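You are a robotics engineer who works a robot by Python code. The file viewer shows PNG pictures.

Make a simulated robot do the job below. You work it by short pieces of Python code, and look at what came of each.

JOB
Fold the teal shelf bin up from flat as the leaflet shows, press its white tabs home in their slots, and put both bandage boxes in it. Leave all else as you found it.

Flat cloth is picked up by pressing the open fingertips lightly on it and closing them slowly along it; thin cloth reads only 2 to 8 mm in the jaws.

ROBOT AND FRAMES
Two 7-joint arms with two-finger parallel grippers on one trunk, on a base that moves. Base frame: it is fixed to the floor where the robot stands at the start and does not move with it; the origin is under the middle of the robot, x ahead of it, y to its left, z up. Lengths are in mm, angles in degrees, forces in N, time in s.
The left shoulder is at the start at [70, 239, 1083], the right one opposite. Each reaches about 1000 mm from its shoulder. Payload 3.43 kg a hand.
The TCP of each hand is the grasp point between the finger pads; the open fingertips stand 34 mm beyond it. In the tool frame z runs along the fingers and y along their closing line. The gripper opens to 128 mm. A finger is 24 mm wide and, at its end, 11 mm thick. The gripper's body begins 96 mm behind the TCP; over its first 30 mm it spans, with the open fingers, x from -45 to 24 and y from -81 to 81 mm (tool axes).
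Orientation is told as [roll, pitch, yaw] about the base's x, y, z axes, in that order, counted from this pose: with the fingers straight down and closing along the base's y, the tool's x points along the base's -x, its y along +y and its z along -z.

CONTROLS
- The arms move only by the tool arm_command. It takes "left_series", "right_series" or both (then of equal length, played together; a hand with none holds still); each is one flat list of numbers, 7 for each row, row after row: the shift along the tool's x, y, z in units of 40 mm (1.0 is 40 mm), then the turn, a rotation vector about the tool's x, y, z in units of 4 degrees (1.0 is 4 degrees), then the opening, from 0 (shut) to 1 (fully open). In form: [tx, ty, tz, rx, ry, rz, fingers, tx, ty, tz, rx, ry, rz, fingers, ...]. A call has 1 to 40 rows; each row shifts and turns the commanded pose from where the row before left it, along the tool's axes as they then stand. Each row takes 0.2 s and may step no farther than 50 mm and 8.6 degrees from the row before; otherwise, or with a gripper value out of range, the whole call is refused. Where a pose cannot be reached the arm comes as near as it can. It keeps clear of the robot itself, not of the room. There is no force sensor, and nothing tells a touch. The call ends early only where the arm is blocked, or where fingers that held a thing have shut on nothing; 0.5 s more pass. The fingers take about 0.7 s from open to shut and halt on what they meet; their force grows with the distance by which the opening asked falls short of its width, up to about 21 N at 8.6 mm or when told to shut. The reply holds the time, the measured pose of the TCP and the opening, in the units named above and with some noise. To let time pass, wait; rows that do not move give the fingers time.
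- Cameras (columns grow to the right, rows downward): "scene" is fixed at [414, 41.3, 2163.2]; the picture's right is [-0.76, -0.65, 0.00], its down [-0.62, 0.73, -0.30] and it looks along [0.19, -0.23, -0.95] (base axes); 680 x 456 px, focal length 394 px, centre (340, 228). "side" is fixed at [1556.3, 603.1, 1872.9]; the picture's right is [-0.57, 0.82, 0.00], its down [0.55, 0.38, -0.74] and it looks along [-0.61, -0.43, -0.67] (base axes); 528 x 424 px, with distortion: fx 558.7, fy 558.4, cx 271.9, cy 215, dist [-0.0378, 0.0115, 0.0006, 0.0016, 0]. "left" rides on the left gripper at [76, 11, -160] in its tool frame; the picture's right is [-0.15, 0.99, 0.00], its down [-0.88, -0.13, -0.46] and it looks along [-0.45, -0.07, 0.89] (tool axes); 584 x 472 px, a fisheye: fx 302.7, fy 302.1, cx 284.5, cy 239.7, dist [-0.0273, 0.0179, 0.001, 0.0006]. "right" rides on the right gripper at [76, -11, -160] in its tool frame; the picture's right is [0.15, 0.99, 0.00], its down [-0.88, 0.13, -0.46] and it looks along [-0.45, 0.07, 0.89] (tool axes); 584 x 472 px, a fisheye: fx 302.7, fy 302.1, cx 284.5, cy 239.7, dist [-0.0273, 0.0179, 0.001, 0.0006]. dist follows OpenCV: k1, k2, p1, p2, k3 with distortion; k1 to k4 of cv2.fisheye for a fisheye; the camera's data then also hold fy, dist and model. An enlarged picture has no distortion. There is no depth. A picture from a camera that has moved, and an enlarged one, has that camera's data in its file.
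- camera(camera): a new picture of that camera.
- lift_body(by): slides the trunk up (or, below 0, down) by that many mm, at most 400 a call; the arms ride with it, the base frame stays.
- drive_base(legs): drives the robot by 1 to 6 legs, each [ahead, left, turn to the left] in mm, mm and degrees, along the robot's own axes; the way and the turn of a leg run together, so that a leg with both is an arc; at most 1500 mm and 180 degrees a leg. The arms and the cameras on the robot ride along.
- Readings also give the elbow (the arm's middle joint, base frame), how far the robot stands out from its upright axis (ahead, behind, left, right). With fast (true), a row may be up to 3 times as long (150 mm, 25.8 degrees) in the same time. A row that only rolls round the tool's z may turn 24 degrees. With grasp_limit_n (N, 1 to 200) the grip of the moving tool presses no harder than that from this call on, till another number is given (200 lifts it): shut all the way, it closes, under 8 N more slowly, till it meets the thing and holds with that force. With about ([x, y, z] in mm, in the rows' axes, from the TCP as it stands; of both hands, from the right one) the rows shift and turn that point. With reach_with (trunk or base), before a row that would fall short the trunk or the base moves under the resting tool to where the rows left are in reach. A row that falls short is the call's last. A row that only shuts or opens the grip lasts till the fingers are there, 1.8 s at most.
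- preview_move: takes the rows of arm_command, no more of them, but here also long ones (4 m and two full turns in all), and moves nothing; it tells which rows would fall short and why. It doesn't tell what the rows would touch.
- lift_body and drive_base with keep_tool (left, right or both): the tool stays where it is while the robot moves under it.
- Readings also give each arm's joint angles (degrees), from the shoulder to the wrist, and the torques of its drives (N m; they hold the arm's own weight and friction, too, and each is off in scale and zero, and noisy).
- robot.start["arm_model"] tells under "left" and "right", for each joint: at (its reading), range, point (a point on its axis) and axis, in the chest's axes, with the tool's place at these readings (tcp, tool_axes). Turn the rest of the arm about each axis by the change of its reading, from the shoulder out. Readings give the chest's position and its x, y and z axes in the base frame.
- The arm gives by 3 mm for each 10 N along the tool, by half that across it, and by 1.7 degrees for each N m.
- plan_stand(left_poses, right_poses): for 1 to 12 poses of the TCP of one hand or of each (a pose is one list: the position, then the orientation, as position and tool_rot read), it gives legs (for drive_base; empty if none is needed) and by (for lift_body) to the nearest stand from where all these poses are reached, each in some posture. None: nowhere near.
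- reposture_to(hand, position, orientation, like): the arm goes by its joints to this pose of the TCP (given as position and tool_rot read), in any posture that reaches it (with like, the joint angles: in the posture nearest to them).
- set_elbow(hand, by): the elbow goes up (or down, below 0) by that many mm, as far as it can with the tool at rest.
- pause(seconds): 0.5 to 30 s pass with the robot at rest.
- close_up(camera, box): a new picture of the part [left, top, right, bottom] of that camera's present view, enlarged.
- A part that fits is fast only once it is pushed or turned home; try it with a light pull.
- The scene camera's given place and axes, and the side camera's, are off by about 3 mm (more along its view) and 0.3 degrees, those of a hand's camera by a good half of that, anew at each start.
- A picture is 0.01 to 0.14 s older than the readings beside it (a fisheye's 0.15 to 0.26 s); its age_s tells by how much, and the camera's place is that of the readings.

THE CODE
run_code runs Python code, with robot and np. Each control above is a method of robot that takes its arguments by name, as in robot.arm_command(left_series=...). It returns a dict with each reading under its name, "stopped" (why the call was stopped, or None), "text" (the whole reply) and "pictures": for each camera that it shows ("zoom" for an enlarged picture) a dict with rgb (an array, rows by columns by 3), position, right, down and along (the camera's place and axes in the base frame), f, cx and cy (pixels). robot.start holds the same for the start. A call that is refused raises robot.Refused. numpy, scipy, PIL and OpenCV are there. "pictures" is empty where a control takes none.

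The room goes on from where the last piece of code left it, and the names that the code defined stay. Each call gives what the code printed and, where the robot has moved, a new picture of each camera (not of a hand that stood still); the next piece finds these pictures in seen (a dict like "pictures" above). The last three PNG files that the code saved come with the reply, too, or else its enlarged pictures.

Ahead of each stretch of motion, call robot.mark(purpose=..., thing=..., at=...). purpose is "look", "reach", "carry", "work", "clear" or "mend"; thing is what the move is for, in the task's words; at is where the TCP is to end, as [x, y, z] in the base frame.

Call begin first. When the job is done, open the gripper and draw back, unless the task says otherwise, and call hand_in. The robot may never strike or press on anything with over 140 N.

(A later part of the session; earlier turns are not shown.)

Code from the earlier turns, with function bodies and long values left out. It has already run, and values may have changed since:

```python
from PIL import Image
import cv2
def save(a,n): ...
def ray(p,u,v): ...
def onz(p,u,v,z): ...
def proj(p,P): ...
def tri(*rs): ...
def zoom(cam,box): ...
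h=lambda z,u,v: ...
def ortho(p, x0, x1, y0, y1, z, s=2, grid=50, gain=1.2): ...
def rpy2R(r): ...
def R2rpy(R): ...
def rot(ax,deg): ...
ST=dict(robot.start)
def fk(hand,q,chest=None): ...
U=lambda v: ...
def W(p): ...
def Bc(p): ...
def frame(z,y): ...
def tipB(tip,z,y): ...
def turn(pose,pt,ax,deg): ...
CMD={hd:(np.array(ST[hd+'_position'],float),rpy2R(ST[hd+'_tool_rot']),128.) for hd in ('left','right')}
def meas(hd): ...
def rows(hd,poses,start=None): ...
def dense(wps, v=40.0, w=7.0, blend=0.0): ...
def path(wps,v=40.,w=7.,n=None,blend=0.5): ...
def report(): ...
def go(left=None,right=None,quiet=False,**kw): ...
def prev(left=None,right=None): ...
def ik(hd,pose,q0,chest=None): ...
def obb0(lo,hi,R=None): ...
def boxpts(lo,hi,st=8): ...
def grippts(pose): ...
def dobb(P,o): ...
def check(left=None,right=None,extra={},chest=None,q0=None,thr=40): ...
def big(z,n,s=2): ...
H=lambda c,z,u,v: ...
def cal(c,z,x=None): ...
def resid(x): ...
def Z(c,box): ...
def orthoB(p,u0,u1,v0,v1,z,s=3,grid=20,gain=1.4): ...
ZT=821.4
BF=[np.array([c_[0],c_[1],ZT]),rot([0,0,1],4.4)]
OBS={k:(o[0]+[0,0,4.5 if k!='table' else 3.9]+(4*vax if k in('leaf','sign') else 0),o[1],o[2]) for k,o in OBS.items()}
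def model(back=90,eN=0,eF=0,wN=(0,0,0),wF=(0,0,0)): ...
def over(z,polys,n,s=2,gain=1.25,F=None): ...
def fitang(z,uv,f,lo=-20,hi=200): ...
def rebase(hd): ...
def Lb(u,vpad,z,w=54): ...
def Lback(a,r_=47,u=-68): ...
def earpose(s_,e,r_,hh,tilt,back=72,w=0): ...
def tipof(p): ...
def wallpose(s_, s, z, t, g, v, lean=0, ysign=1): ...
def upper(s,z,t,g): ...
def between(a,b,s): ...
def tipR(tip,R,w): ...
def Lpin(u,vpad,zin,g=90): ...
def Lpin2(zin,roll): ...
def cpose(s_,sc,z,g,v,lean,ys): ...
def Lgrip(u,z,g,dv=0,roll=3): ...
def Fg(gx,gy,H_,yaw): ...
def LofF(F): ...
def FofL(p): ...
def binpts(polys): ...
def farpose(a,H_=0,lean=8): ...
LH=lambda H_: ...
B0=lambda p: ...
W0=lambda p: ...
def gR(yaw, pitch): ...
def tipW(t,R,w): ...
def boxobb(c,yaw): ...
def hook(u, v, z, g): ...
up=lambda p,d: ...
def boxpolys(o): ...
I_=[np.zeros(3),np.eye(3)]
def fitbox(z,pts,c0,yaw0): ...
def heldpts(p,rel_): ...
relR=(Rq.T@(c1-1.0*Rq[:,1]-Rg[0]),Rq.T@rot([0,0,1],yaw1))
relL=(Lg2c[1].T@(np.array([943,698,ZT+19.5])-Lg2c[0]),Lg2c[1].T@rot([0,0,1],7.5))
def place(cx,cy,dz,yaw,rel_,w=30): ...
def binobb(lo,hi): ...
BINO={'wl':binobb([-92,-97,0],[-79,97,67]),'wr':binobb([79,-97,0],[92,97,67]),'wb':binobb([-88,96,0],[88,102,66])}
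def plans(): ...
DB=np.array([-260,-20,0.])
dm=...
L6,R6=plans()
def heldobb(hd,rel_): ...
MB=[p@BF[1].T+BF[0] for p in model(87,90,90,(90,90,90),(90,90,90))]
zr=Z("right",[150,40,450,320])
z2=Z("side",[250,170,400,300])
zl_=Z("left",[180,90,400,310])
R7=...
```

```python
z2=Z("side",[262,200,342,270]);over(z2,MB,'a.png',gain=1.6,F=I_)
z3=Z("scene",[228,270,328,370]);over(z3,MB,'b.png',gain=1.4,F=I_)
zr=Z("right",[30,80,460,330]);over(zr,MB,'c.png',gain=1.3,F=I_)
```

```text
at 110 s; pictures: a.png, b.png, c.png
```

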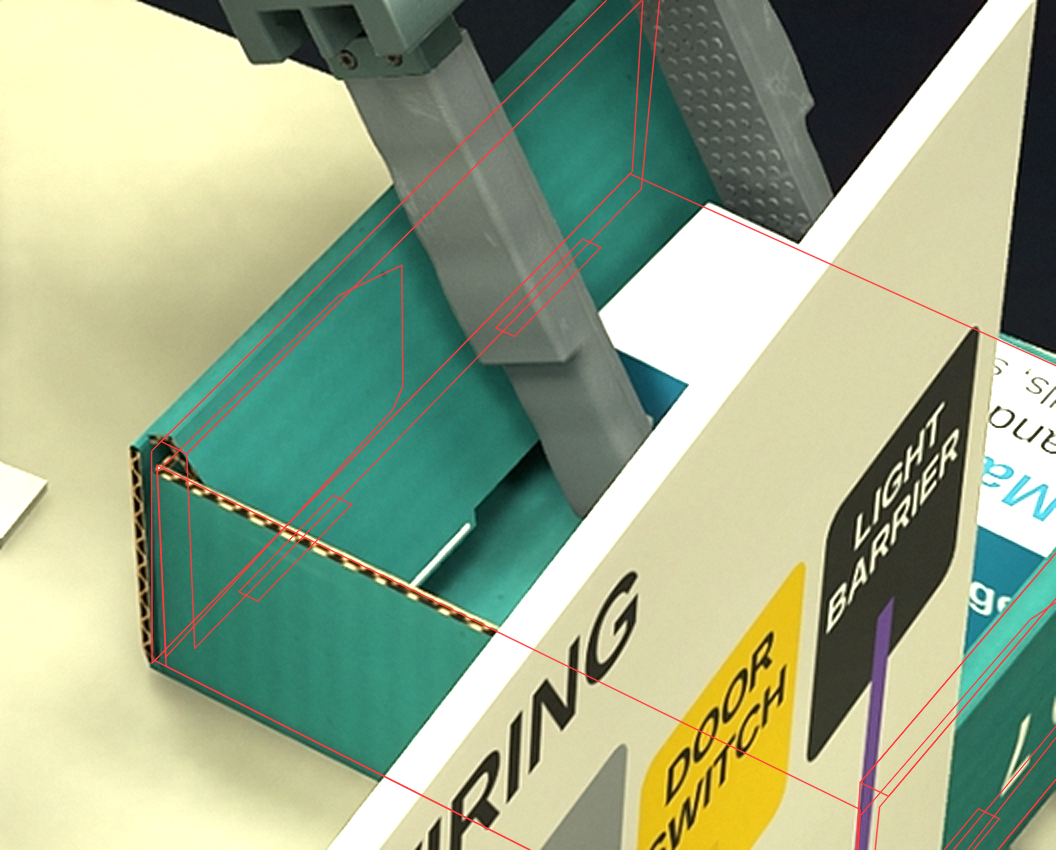

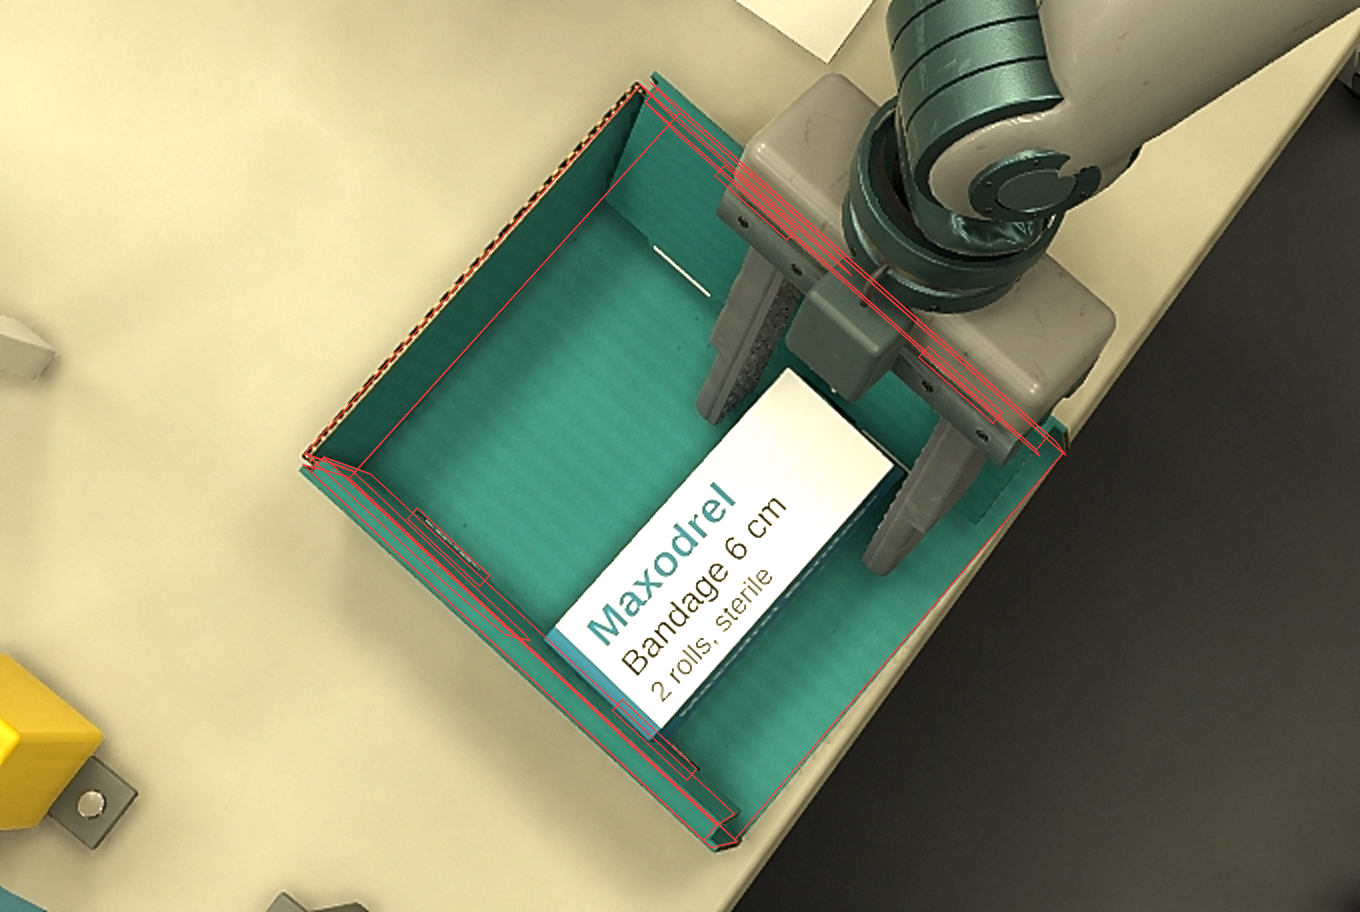

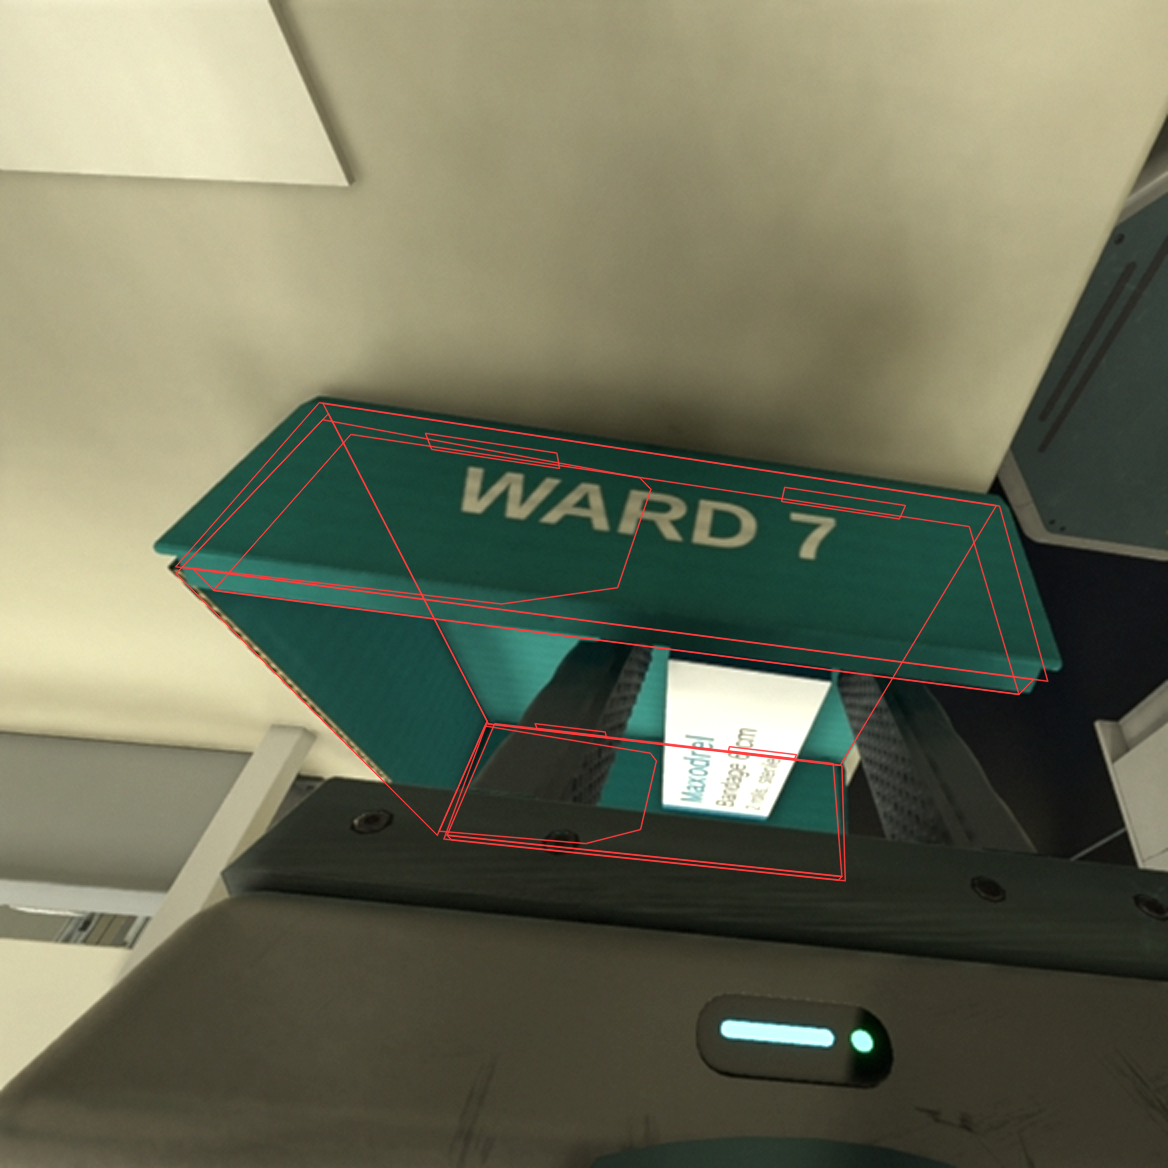

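```python
import os
fs=sorted(os.listdir('.'));print(len(fs),fs[-90:])
```

```text
10 ['.link', '.mark', '.new', '.shown', 'a.png', 'b.png', 'c.png', 'now.json', 'pics', 'printed.txt']
at 110 s; pictures: none, as the robot has not moved
```

```python
fs=sorted(os.listdir('pics'));print(len(fs),fs[-100:])
```

```text
532 ['159_left.json', '159_left.png', '159_right.json', '159_right.png', '159_scene.json', '159_scene.png', '159_side.json', '159_side.png', '163_left.json', '163_left.png', '163_right.json', '163_right.png', '163_scene.json', '163_scene.png', '163_side.json', '163_side.png', '164_zoom.json', '164_zoom.png', '165_zoom.json', '165_zoom.png', '166_zoom.json', '166_zoom.png', '169_zoom.json', '169_zoom.png', '170_zoom.json', '170_zoom.png', '171_left.json', '171_left.png', '171_right.json', '171_right.png', '171_scene.json', '171_scene.png', '171_side.json', '171_side.png', '173_zoom.json', '173_zoom.png', '174_zoom.json', '174_zoom.png', '175_left.json', '175_left.png', '175_right.json', '175_right.png', '175_scene.json', '175_scene.png', '175_side.json', '175_side.png', '177_left.json', '177_left.png', '177_right.json', '177_right.png', '177_scene.json', '177_scene.png', '177_side.json', '177_side.png', '180_left.json', '180_left.png', '180_right.json', '180_right.png', '180_scene.json', '180_scene.png', '180_side.json', '180_side.png', '183_left.json', '183_left.png', '183_right.json', '183_right.png', '183_scene.json', '183_scene.png', '183_side.json', '183_side.png', '185_zoom.json', '185_zoom.png', '186_zoom.json', '186_zoom.png', '187_zoom.json', '187_zoom.png', '188_left.json', '188_left.png', '188_right.json', '188_right.png', '188_scene.json', '188_scene.png', '188_side.json', '188_side.png', '191_zoom.json', '191_zoom.png', '192_left.json', '192_left.png',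 '192_right.json', '192_right.png', '192_scene.json', '192_scene.png', '192_side.json', '192_side.png', '193_zoom.json', '193_zoom.png', '194_zoom.json', '194_zoom.png', '195_zoom.json', '195_zoom.png']
at 110 s; pictures: none, as the robot has not moved
```

```python
import json
def load(n):
    j=json.load(open('pics/'+n+'.json'));p={k:(np.array(v) if isinstance(v,list) else v) for k,v in j.items()};p['rgb']=np.array(Image.open('pics/'+n+'.png').convert('RGB'));return p
L_=[]
for f in fs:
    if f.endswith('zoom.json') and int(f[:3])>135:
        p=load(f[:-5]);L_.append((f[:-5],p));print(f,p['position'],p['f'])
def face(p,u,F,s=6):
    vs=np.arange(-100,100,1/s);zs_=np.arange(14,-8,-1/s);V,Zz=np.meshgrid(vs,zs_)
    uv=proj(p,np.stack([np.full_like(V,u),V,Zz],-1)@F[1].T+F[0]).astype(np.float32)-0.5
    return np.clip(cv2.remap(p['rgb'],uv[...,0],uv[...,1],cv2.INTER_CUBIC)*2.,0,255).astype(np.uint8)
ims=[]
for n,p in L_+[(n,load(n)) for n in ('183_side','188_side','192_side')]:
    if p['position'][0]>1500:
        im=face(cal('side',p),79.5,BF);cv2.putText(im,n,(5,15),0,0.5,(255,255,0));ims.append(im)
save(np.vstack(ims),'a.png')
```

```text
138_zoom.json [ 523.6   13.2 1016.1] 778.5
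139_zoom.json [ 414.    41.3 2163.2] 1496.0
140_zoom.json [1556.3  603.1 1872.9] 2636.2
143_zoom.json [ 523.7    9.2 1020.4] 778.5
146_zoom.json [ 524.2    9.6 1030.4] 778.5
147_zoom.json [ 414.    41.3 2163.2] 1795.2
148_zoom.json [1556.3  603.1 1872.9] 2636.2
150_zoom.json [ 524.2    9.6 1030.4] 625.1
151_zoom.json [ 414.    41.3 2163.2] 2974.5
152_zoom.json [ 414.    41.3 2163.2] 2974.5
153_zoom.json [1556.3  603.1 1872.9] 2443.2
156_zoom.json [ 414.    41.3 2163.2] 1496.0
157_zoom.json [1556.3  603.1 1872.9] 2105.0
158_zoom.json [ 526.2    8.8 1247.5] 574.6
164_zoom.json [ 763.    25.6 1283.6] 1189.4
165_zoom.json [ 834.1  662.5 1193.8] 1061.8
166_zoom.json [ 414.    41.3 2163.2] 1795.2
169_zoom.json [1032.   106.3  944.5] 511.6
170_zoom.json [ 414.    41.3 2163.2] 1496.0
173_zoom.json [1038.4   60.9  943.5] 511.6
174_zoom.json [ 414.    41.3 2163.2] 2564.6
185_zoom.json [ 601.9  -77.8 1037.5] 439.4
186_zoom.json [1556.3  603.1 1872.9] 1823.2
187_zoom.json [ 659.1  477.  1163.8] 692.7
191_zoom.json [1556.3  603.1 1872.9] 1823.2
193_zoom.json [1556.3  603.1 1872.9] 3388.5
194_zoom.json [ 414.    41.3 2163.2] 1795.2
195_zoom.json [604.6 -81.2 964.2] 282.1
at 110 s; pictures: a.png
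```

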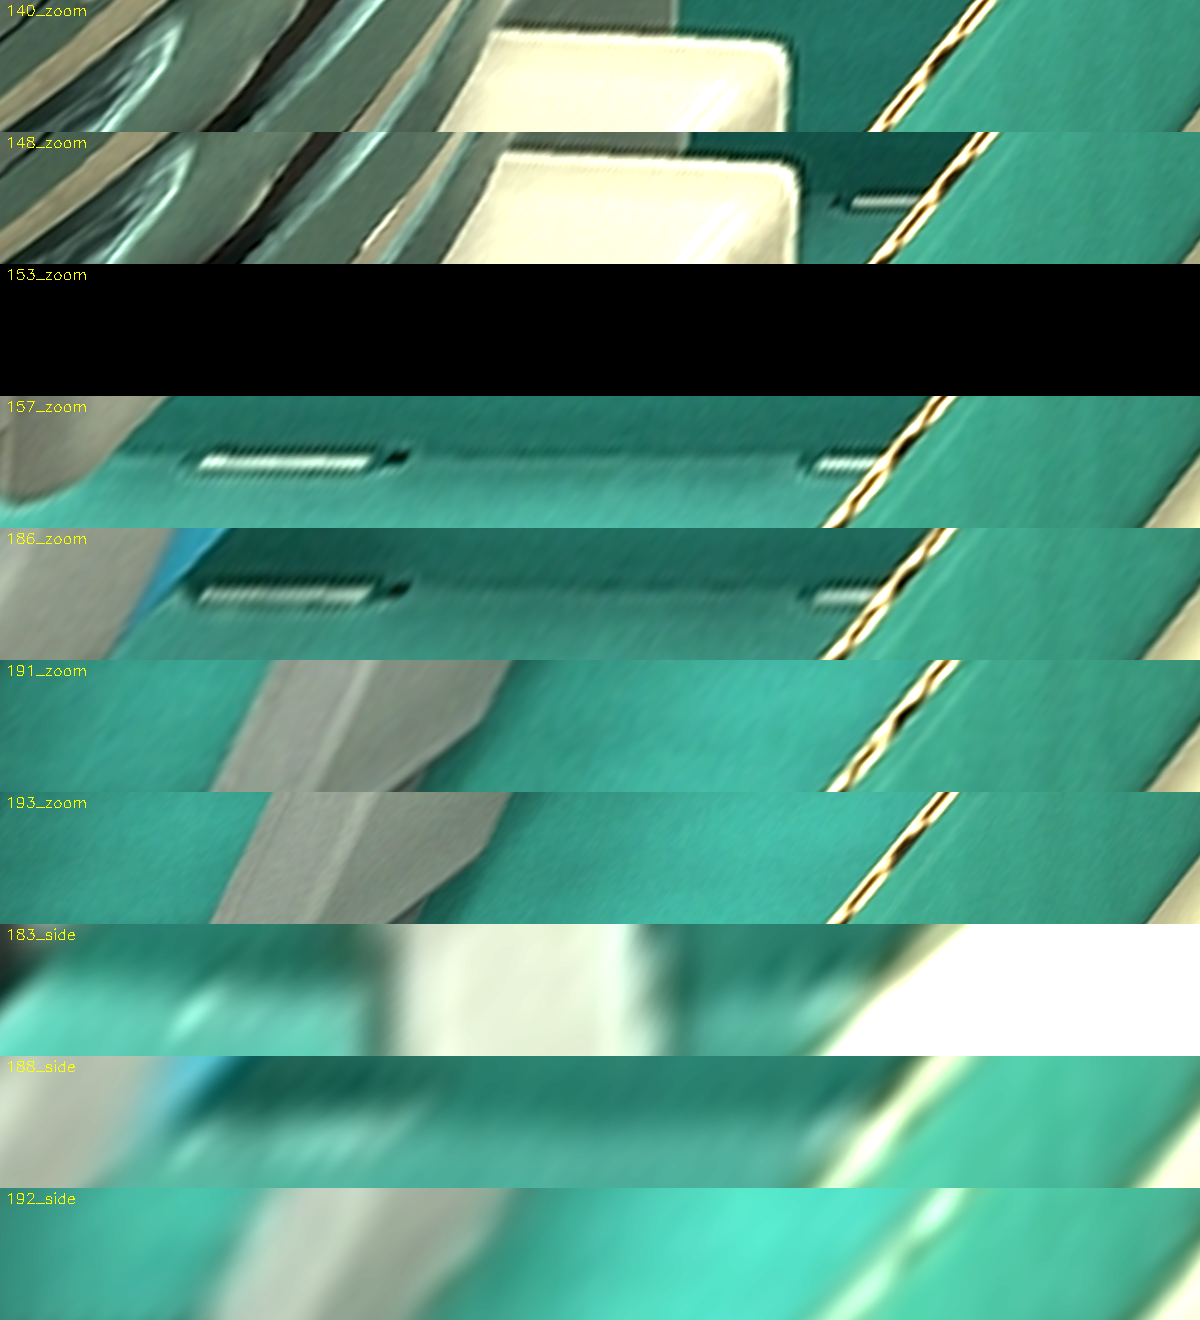

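```python
def face2(p,u,F,v0,v1,s=16,z0=-6,z1=12):
    vs=np.arange(v0,v1,1/s);zs_=np.arange(z1,z0,-1/s);V,Zz=np.meshgrid(vs,zs_)
    uv=proj(p,np.stack([np.full_like(V,u),V,Zz],-1)@F[1].T+F[0]).astype(np.float32)-0.5
    return cv2.remap(p['rgb'],uv[...,0],uv[...,1],cv2.INTER_CUBIC)
for f in fs:
    if f.endswith('zoom.json') and 95<int(f[:3])<=135:
        p=load(f[:-5]);print(f,p['position'],p['f'])
F2b=[np.array([631.3,104.5,ZT]),rot([0,0,1],-90)]
cur=Z("scene",[265,335,295,360])
items=[('150 left wall',cal('right',load('150_zoom')),-79.5,F2b),('158 left wall',cal('right',load('158_zoom')),-79.5,BF),('157 right wall',cal('side',load('157_zoom')),79.5,BF),('186 right wall',cal('side',load('186_zoom')),79.5,BF)]
ims=[]
for n,p,u,F in items:
    im=face2(p,u,F,-100,-20);im=np.clip(im*2.,0,255).astype(np.uint8);cv2.putText(im,n,(5,15),0,0.5,(255,255,0));ims.append(im)
save(np.vstack(ims),'a.png')
```

```text
096_zoom.json [ 595.5  -29.1 1019.6] 522.4
097_zoom.json [ 609.6  168.5 1019.3] 244.7
100_zoom.json [ 587.9  -29.1 1022. ] 987.3
101_zoom.json [ 609.1  167.3 1018.3] 244.7
102_zoom.json [1556.3  603.1 1872.9] 3952.4
105_zoom.json [ 589.4  -27.1 1005.2] 987.3
106_zoom.json [ 609.7  169.5 1019. ] 244.7
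109_zoom.json [ 587.8  -28.9 1014.9] 987.3
110_zoom.json [ 608.5  167.4 1017.2] 244.7
111_zoom.json [ 414.    41.3 2163.2] 1196.8
117_zoom.json [ 414.    41.3 2163.2] 1196.8
118_zoom.json [1556.3  603.1 1872.9] 1578.8
121_zoom.json [ 414.    41.3 2163.2] 1196.8
122_zoom.json [1556.3  603.1 1872.9] 1480.3
123_zoom.json [ 521.3 -314.   968.2] 464.2
127_zoom.json [ 414.    41.3 2163.2] 1282.3
128_zoom.json [1556.3  603.1 1872.9] 1578.8
129_zoom.json [ 523.1 -165.2  978.1] 466.0
132_zoom.json [ 414.    41.3 2163.2] 1282.3
133_zoom.json [1556.3  603.1 1872.9] 1578.8
134_zoom.json [ 522.1  -77.6 1028.7] 466.0
at 110 s; pictures: a.png
```

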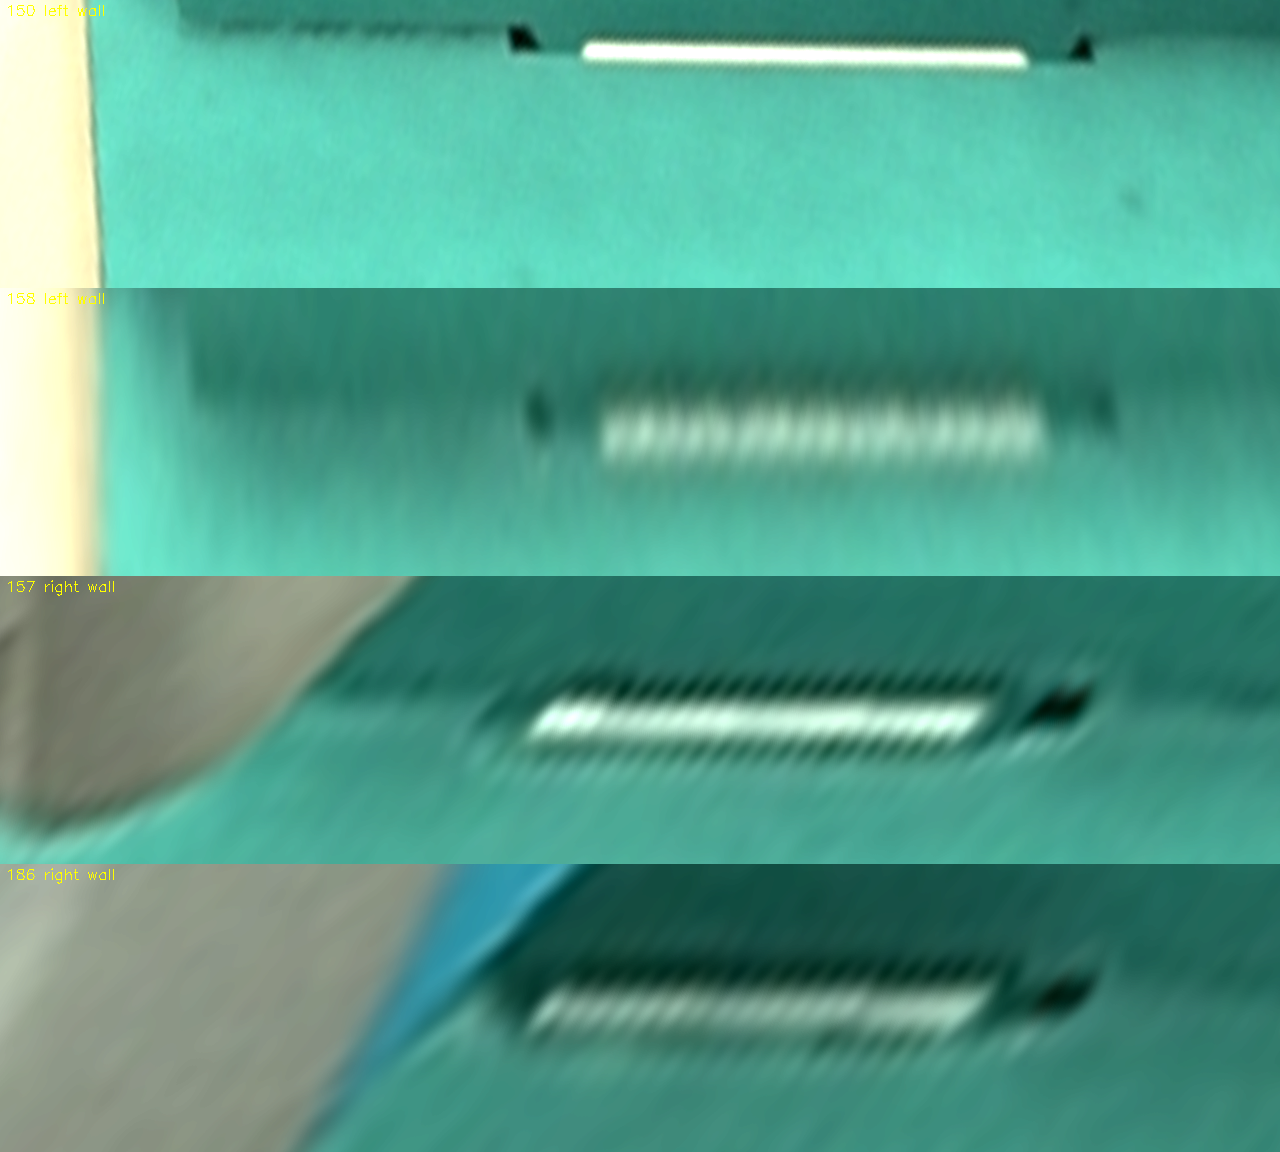

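```python
def prof(p,u,F,v0,v1):
    im=face2(p,u,F,v0,v1,16,-8,16).astype(float)/255
    a=(im**2.2).mean(1);i=np.argmax(a[:,0]-0.2*a[:,1]);top=a[max(0,i-90):i-55].mean(0);bot=a[i+55:i+90].mean(0)
    seg=a[i-50:i+50];k=(top[0]/top[1]+bot[0]/bot[1])/2
    ex=(seg[:,0]-k*seg[:,1]);
    g=im.mean(1);gt=g[max(0,i-90):i-55].mean(0);gb=g[i+55:i+90].mean(0);kk=(gt[0]/gt[1]+gb[0]/gb[1])/2;e2=g[i-50:i+50,0]-kk*g[i-50:i+50,1]
    return dict(z=round(16-i/16,2),lin=round(ex.sum()/16/top[1],2),peak=round(ex.max()/top[1],2),gam=round(e2.sum()/16/gt[1],2),gpeak=round(e2.max()/gt[1],2))
print('148',prof(cal('side',load('148_zoom')),79.5,BF,44,48))
for n in ('157','186'):
    print(n,prof(cal('side',load(n+'_zoom')),79.5,BF,-62,-42),prof(cal('side',load(n+'_zoom')),79.5,BF,38,41))
F2c=[F2b[0]+[0,0,4],F2b[1]]
print('left150',prof(cal('right',load('150_zoom')),-79.5,F2c,-58,-44))
print('left158',prof(cal('right',load('158_zoom')),-79.5,BF,-58,-44))
a=load('148_zoom')['rgb'][215:275,130:240];b=load('157_zoom')['rgb'][168:216,65:153];c=load('186_zoom')['rgb'][208:250,75:151]
save(np.vstack([np.clip(cv2.resize(x,(880,480),interpolation=cv2.INTER_CUBIC)*g,0,255) for x,g in ((a,2.2),(b,1.8),(c,1.8))]),'a.png')
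```

```text
code61:4: RuntimeWarning: Mean of empty slice.
  a=(im**2.2).mean(1);i=np.argmax(a[:,0]-0.2*a[:,1]);top=a[max(0,i-90):i-55].mean(0);bot=a[i+55:i+90].mean(0)
numpy/_core/_methods.py:136: RuntimeWarning: invalid value encountered in divide
  ret = um.true_divide(
code61:7: RuntimeWarning: Mean of empty slice.
  g=im.mean(1);gt=g[max(0,i-90):i-55].mean(0);gb=g[i+55:i+90].mean(0);kk=(gt[0]/gt[1]+gb[0]/gb[1])/2;e2=g[i-50:i+50,0]-kk*g[i-50:i+50,1]
148 {'z': np.float64(-5.88), 'lin': np.float64(nan), 'peak': np.float64(nan), 'gam': np.float64(nan), 'gpeak': np.float64(nan)}
157 {'z': np.float64(3.0), 'lin': np.float64(4.77), 'peak': np.float64(3.07), 'gam': np.float64(1.85), 'gpeak': np.float64(0.94)} {'z': np.float64(-6.12), 'lin': np.float64(nan), 'peak': np.float64(nan), 'gam': np.float64(nan), 'gpeak': np.float64(nan)}
186 {'z': np.float64(2.94), 'lin': np.float64(4.88), 'peak': np.float64(2.52), 'gam': np.float64(2.02), 'gpeak': np.float64(0.86)} {'z': np.float64(-6.0), 'lin': np.float64(nan), 'peak': np.float64(nan), 'gam': np.float64(nan), 'gpeak': np.float64(nan)}
left150 {'z': np.float64(4.62), 'lin': np.float64(4.75), 'peak': np.float64(5.2), 'gam': np.float64(1.69), 'gpeak': np.float64(1.31)}
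left158 {'z': np.float64(2.94), 'lin': np.float64(4.14), 'peak': np.float64(1.5), 'gam': np.float64(2.12), 'gpeak': np.float64(0.62)}
at 110 s; pictures: a.png
```

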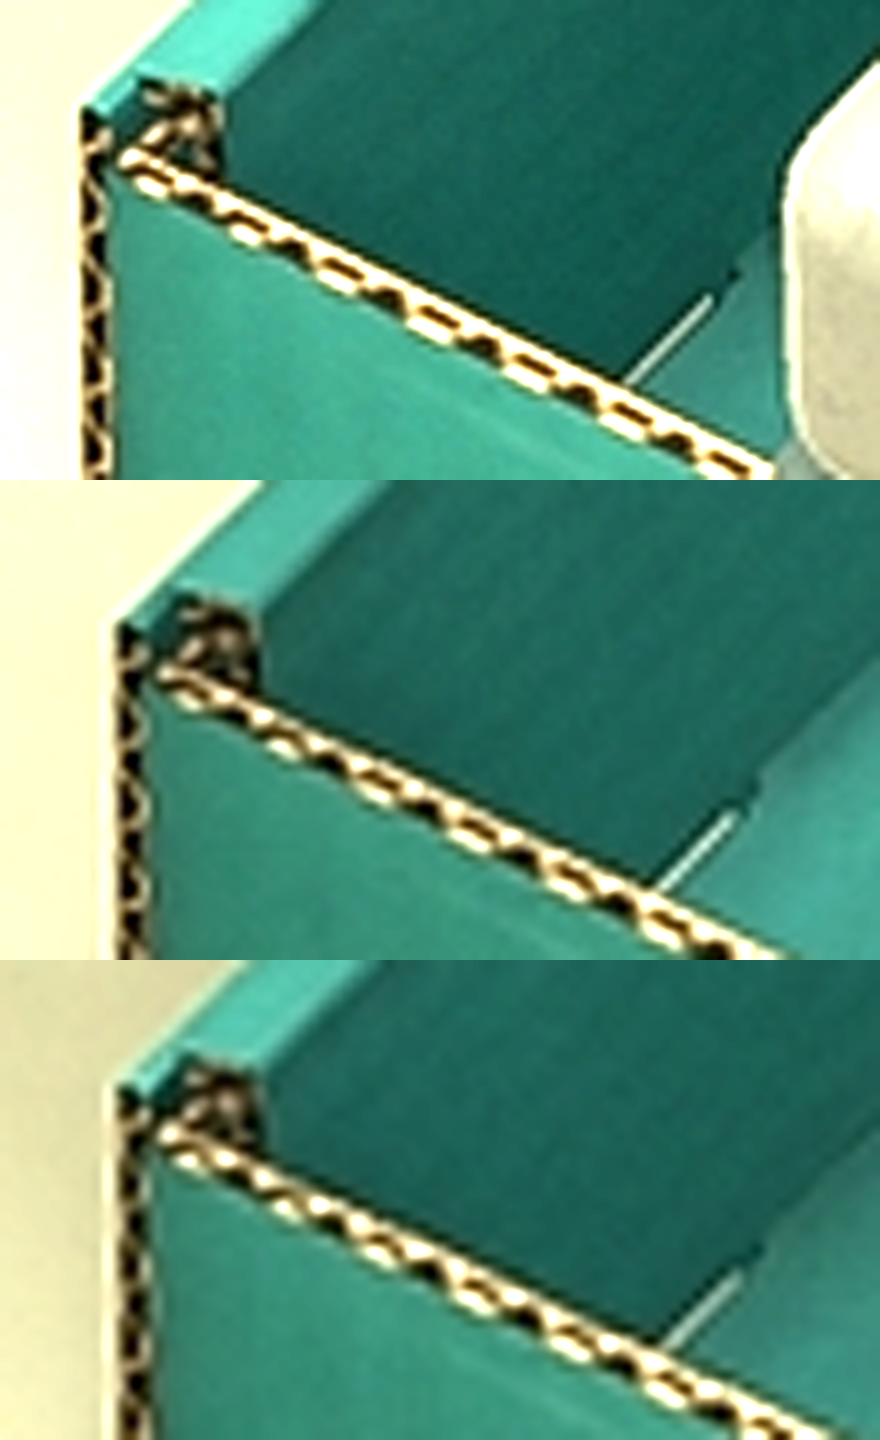

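```python
T=np.array([onz(z3,u/2,v/2,ZT+41.5) for u,v in [(790,369),(895,465),(652,738),(547,637)]]);print('box',Bc(T))
for nm,a,b in (('tab end',(710,296),(470,524)),('wall top rear',(655,73),(132,447))):
    x,e=tri(h(z3,*a),h(z2,*b));print(nm,Bc(x),e)
B1=boxobb(T.mean(0)-[0,0,19.5],89.9)
vM=36
def mp(sc,z,g,v=None): return cpose(1,sc,z,g,vM if v is None else v,8,1)
Rc=CMD['right'][1];Rm=mp(17,90,66)
Rs=path([CMD['right'],up(CMD['right'],[0,-6,45]),tipR([38,-15,92],between(Rc,Rm[1],0.25),68),Rm,mp(17,40,66),mp(17,12,66)],v=25,w=8,blend=0.4)
check(None,Rs,extra={'b1':B1,'wb':BINO['wb'],'wr':binobb([78,-97,0],[97,97,67])})
r=robot.preview_move(right_series=rows('right',Rs));print(r['text'])
```

```text
box [[ 45.8  -6.1  41.5]
 [ 45.4 -57.1  41.5]
 [-77.7 -55.   41.5]
 [-77.1  -4.   41.5]]
tab end [45.8 37.4 18.9] [0.0, 0.0]
wall top rear [91.7 98.1 64.6] [0.3, 0.3]
{('right', 'grip', 'table'): (10.3, 18), ('right', 'grip', 'leafbase'): (30.0, 18), ('right', 'grip', 'b1'): (8.6, 1), ('right', 'grip', 'wr'): (7.0, 17)}
right n 19 q min [  85.8   25.5 -129.1   96.2   78.2  -54.1  -40.5] max [ 100.9   41.5 -121.4  110.4  102.   -31.4   76.7]
every row is in reach
at 110 s; pictures: scene, side
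```

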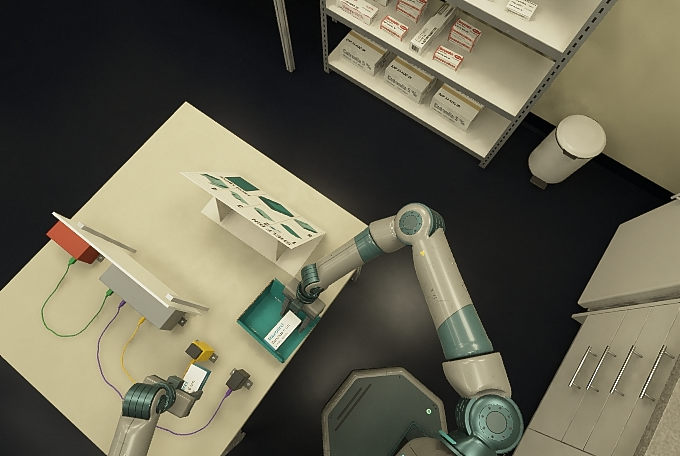

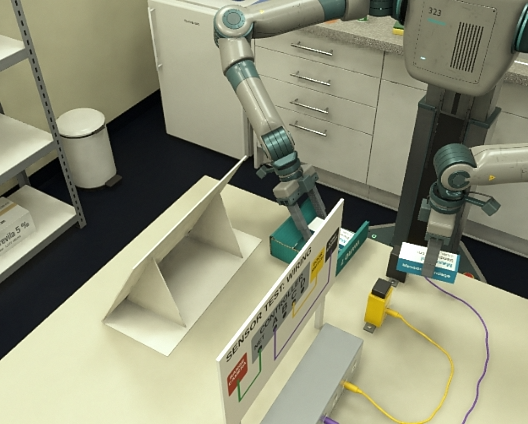

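```python
Rs=path([CMD['right'],up(CMD['right'],[0,-3,45]),tipR([36,-15,92],between(Rc,Rm[1],0.25),68),Rm,mp(17,45,66),mp(17,20,66)],v=25,w=8,blend=0.4)
robot.mark(purpose="mend",thing="white tabs of the right flap: press home again",at=[float(x) for x in mp(4.5,7,0)[0]])
r=go(None,Rs)
z1=Z("right",[190,40,420,310]);big(z1,'a.png')
z2=Z("side",[262,200,342,270]);over(z2,MB,'b.png',gain=1.5,F=I_)
```

```text
left pos [ 667.5  401.5 1003.6] rpy [-0.4, -0.1, -74.9] w 50.1 | err [-0.2  0.5 -0.3] [-0.2  0.4  0.1] | tipB [-297.5   43.3  148.2]
   q [88.2, 37.0, -96.6, 95.1, 87.9, -82.5, -16.7] tau [27.01, -0.2, 5.72, 0.24, -0.16, 0.14, -0.05] elbow [458.6, 666.4, 1287.6]
right pos [657.1  33.6 874.6] rpy [0.4, -8.1, -0.3] w 67.1 | err [ 2.5  0.7 -0.5] [ 0.4 -0.1 -0.1] | tipB [70.1 38.5 19.5]
   q [92.0, 27.8, -124.6, 97.5, 77.4, -53.7, 76.1] tau [22.82, -0.41, 8.43, -0.65, -0.29, 0.18, 0.1] elbow [494.5, -219.8, 1298.8]
t 114.1 chest [35.2, 194.5, 1302.8] stopped None
at 114 s; pictures: scene, right, side, a.png, b.png
```

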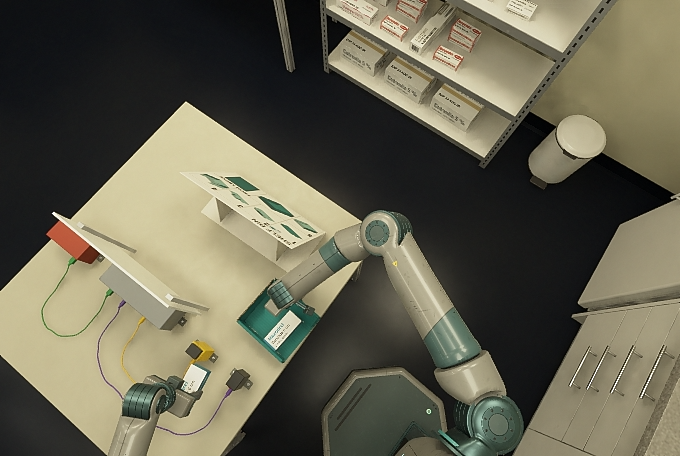

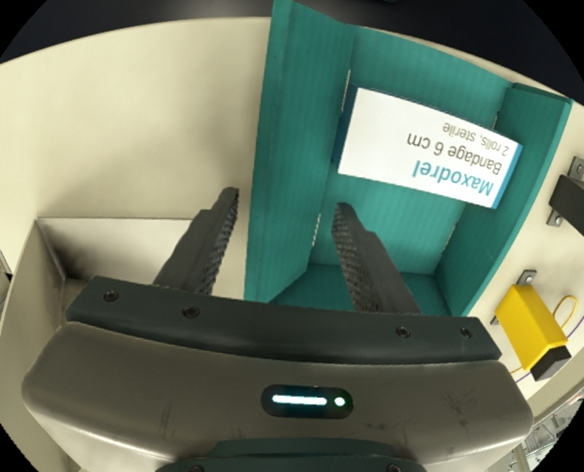

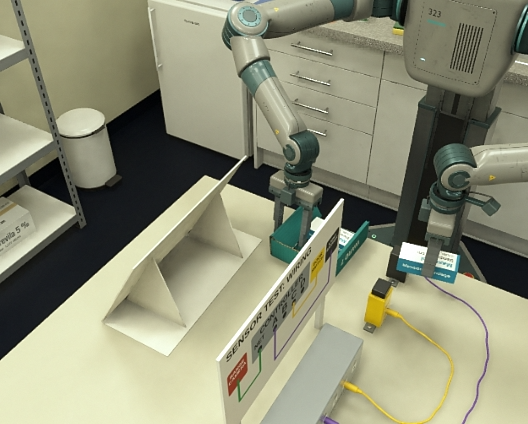

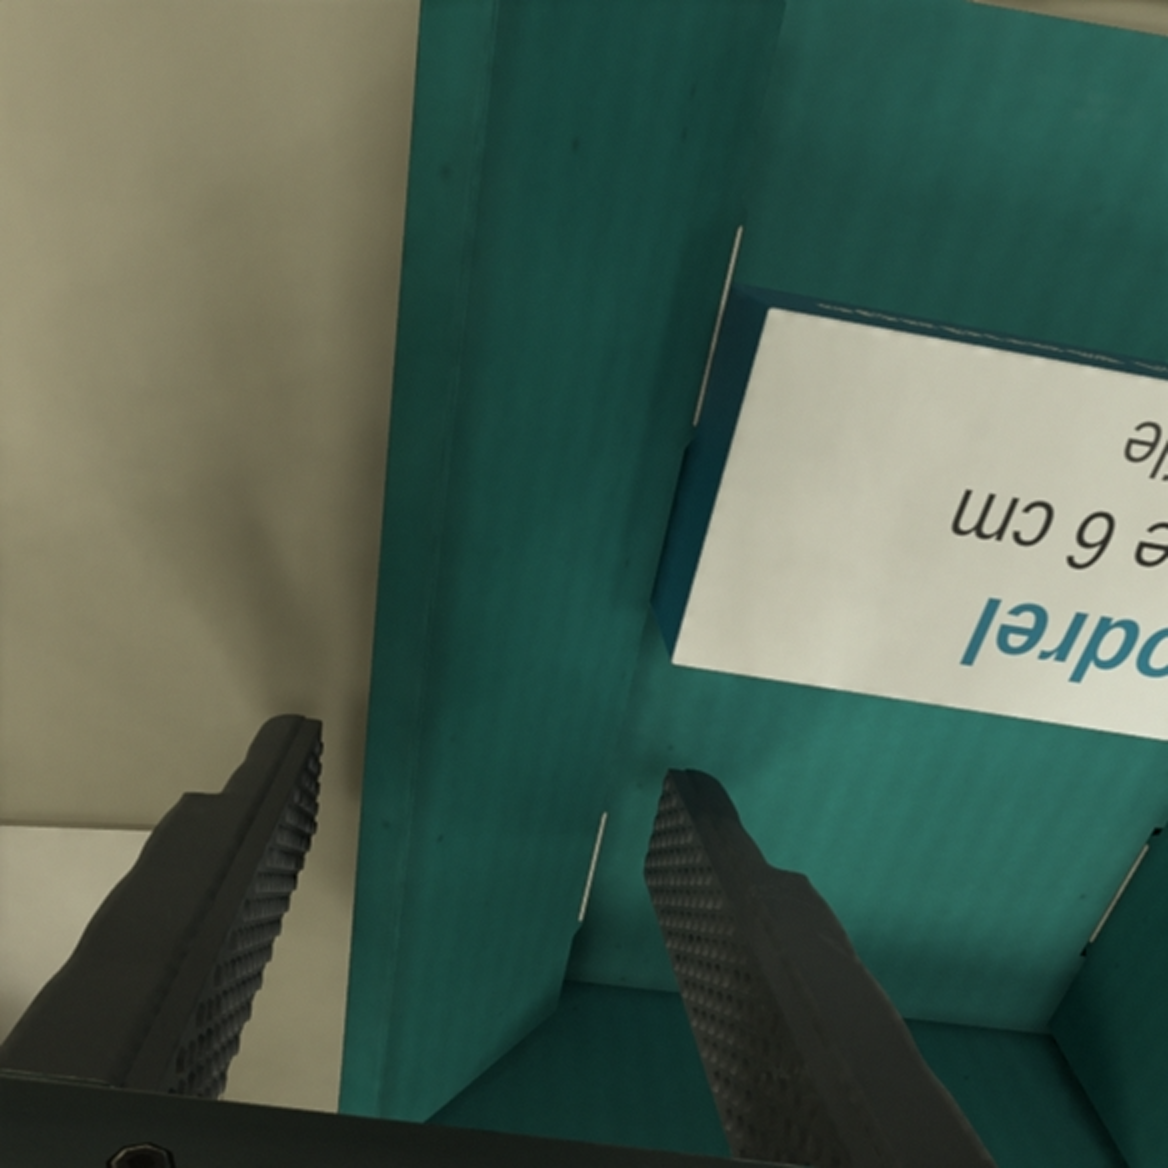

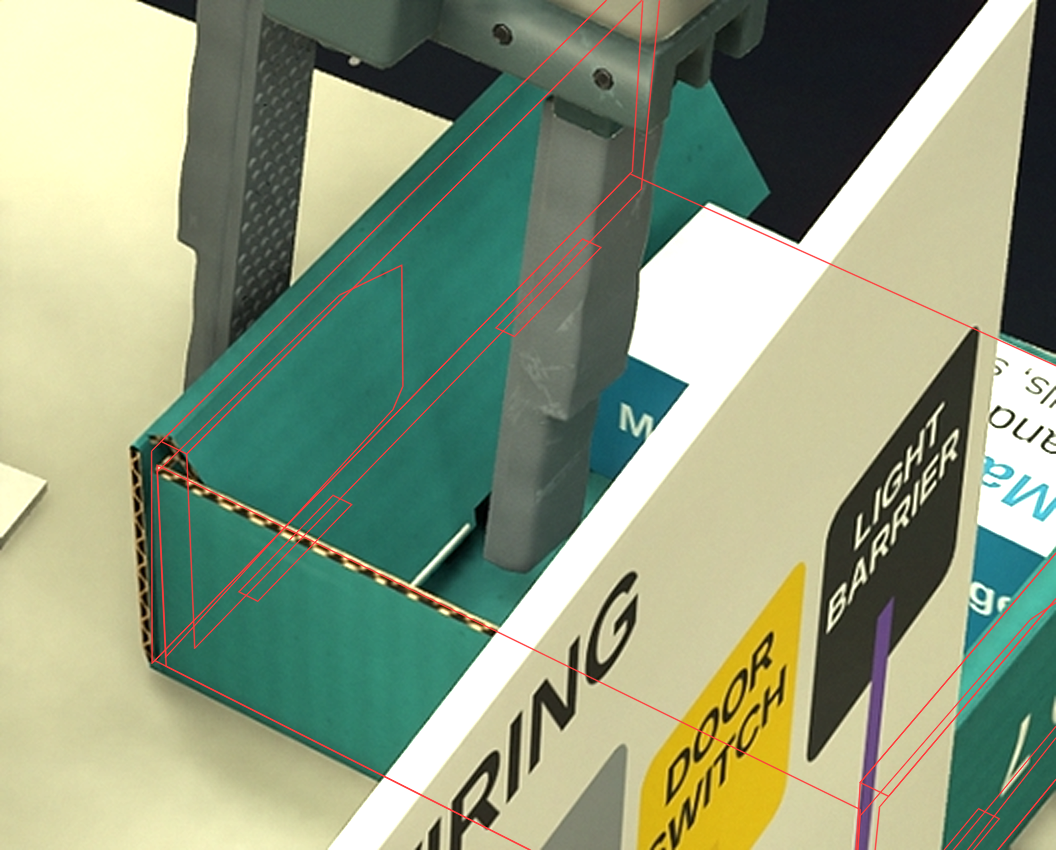

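```python
Rs=[mp(*a) for a in ((18,15,60),(18.5,14.5,52),(18,13,44),(15.5,10.5,36),(12.5,8.5,28),(9.5,7,20),(7,6.5,12),(5,6.5,5),(4.5,6.5,0),(4.5,6.5,0),(4.5,6.5,0))]
r=go(None,Rs)
z1=Z("right",[190,0,420,310]);big(z1,'a.png')
z2=Z("side",[262,200,342,270]);over(z2,[],'b.png',gain=1.5,F=I_)
z3=Z("scene",[228,270,328,370]);over(z3,MB,'c.png',gain=1.4,F=I_)
```

```text
left pos [ 667.4  401.5 1003.3] rpy [-0.4, -0.1, -74.9] w 50.1 | err [-0.3  0.5 -0.6] [-0.2  0.4  0.1] | tipB [-297.5   43.2  147.9]
   q [88.2, 37.0, -96.6, 95.0, 87.9, -82.5, -16.8] tau [28.12, 1.17, 5.57, 0.72, -0.14, 0.13, -0.05] elbow [458.6, 666.4, 1287.6]
right pos [655.6  20.4 861.4] rpy [0.1, -8.1, -0.3] w 8.8 | err [ 1.  -0.  -0.2] [ 0.1 -0.1 -0.2] | tipB [83.5 37.   6.3]
   q [90.8, 29.0, -124.9, 97.3, 76.1, -53.0, 75.5] tau [22.04, 0.94, 6.46, -0.36, 0.06, -0.11, -0.24] elbow [489.5, -228.0, 1291.9]
t 116.6 chest [35.0, 194.8, 1302.8] stopped None
at 117 s; pictures: scene, right, side, a.png, b.png, c.png
```

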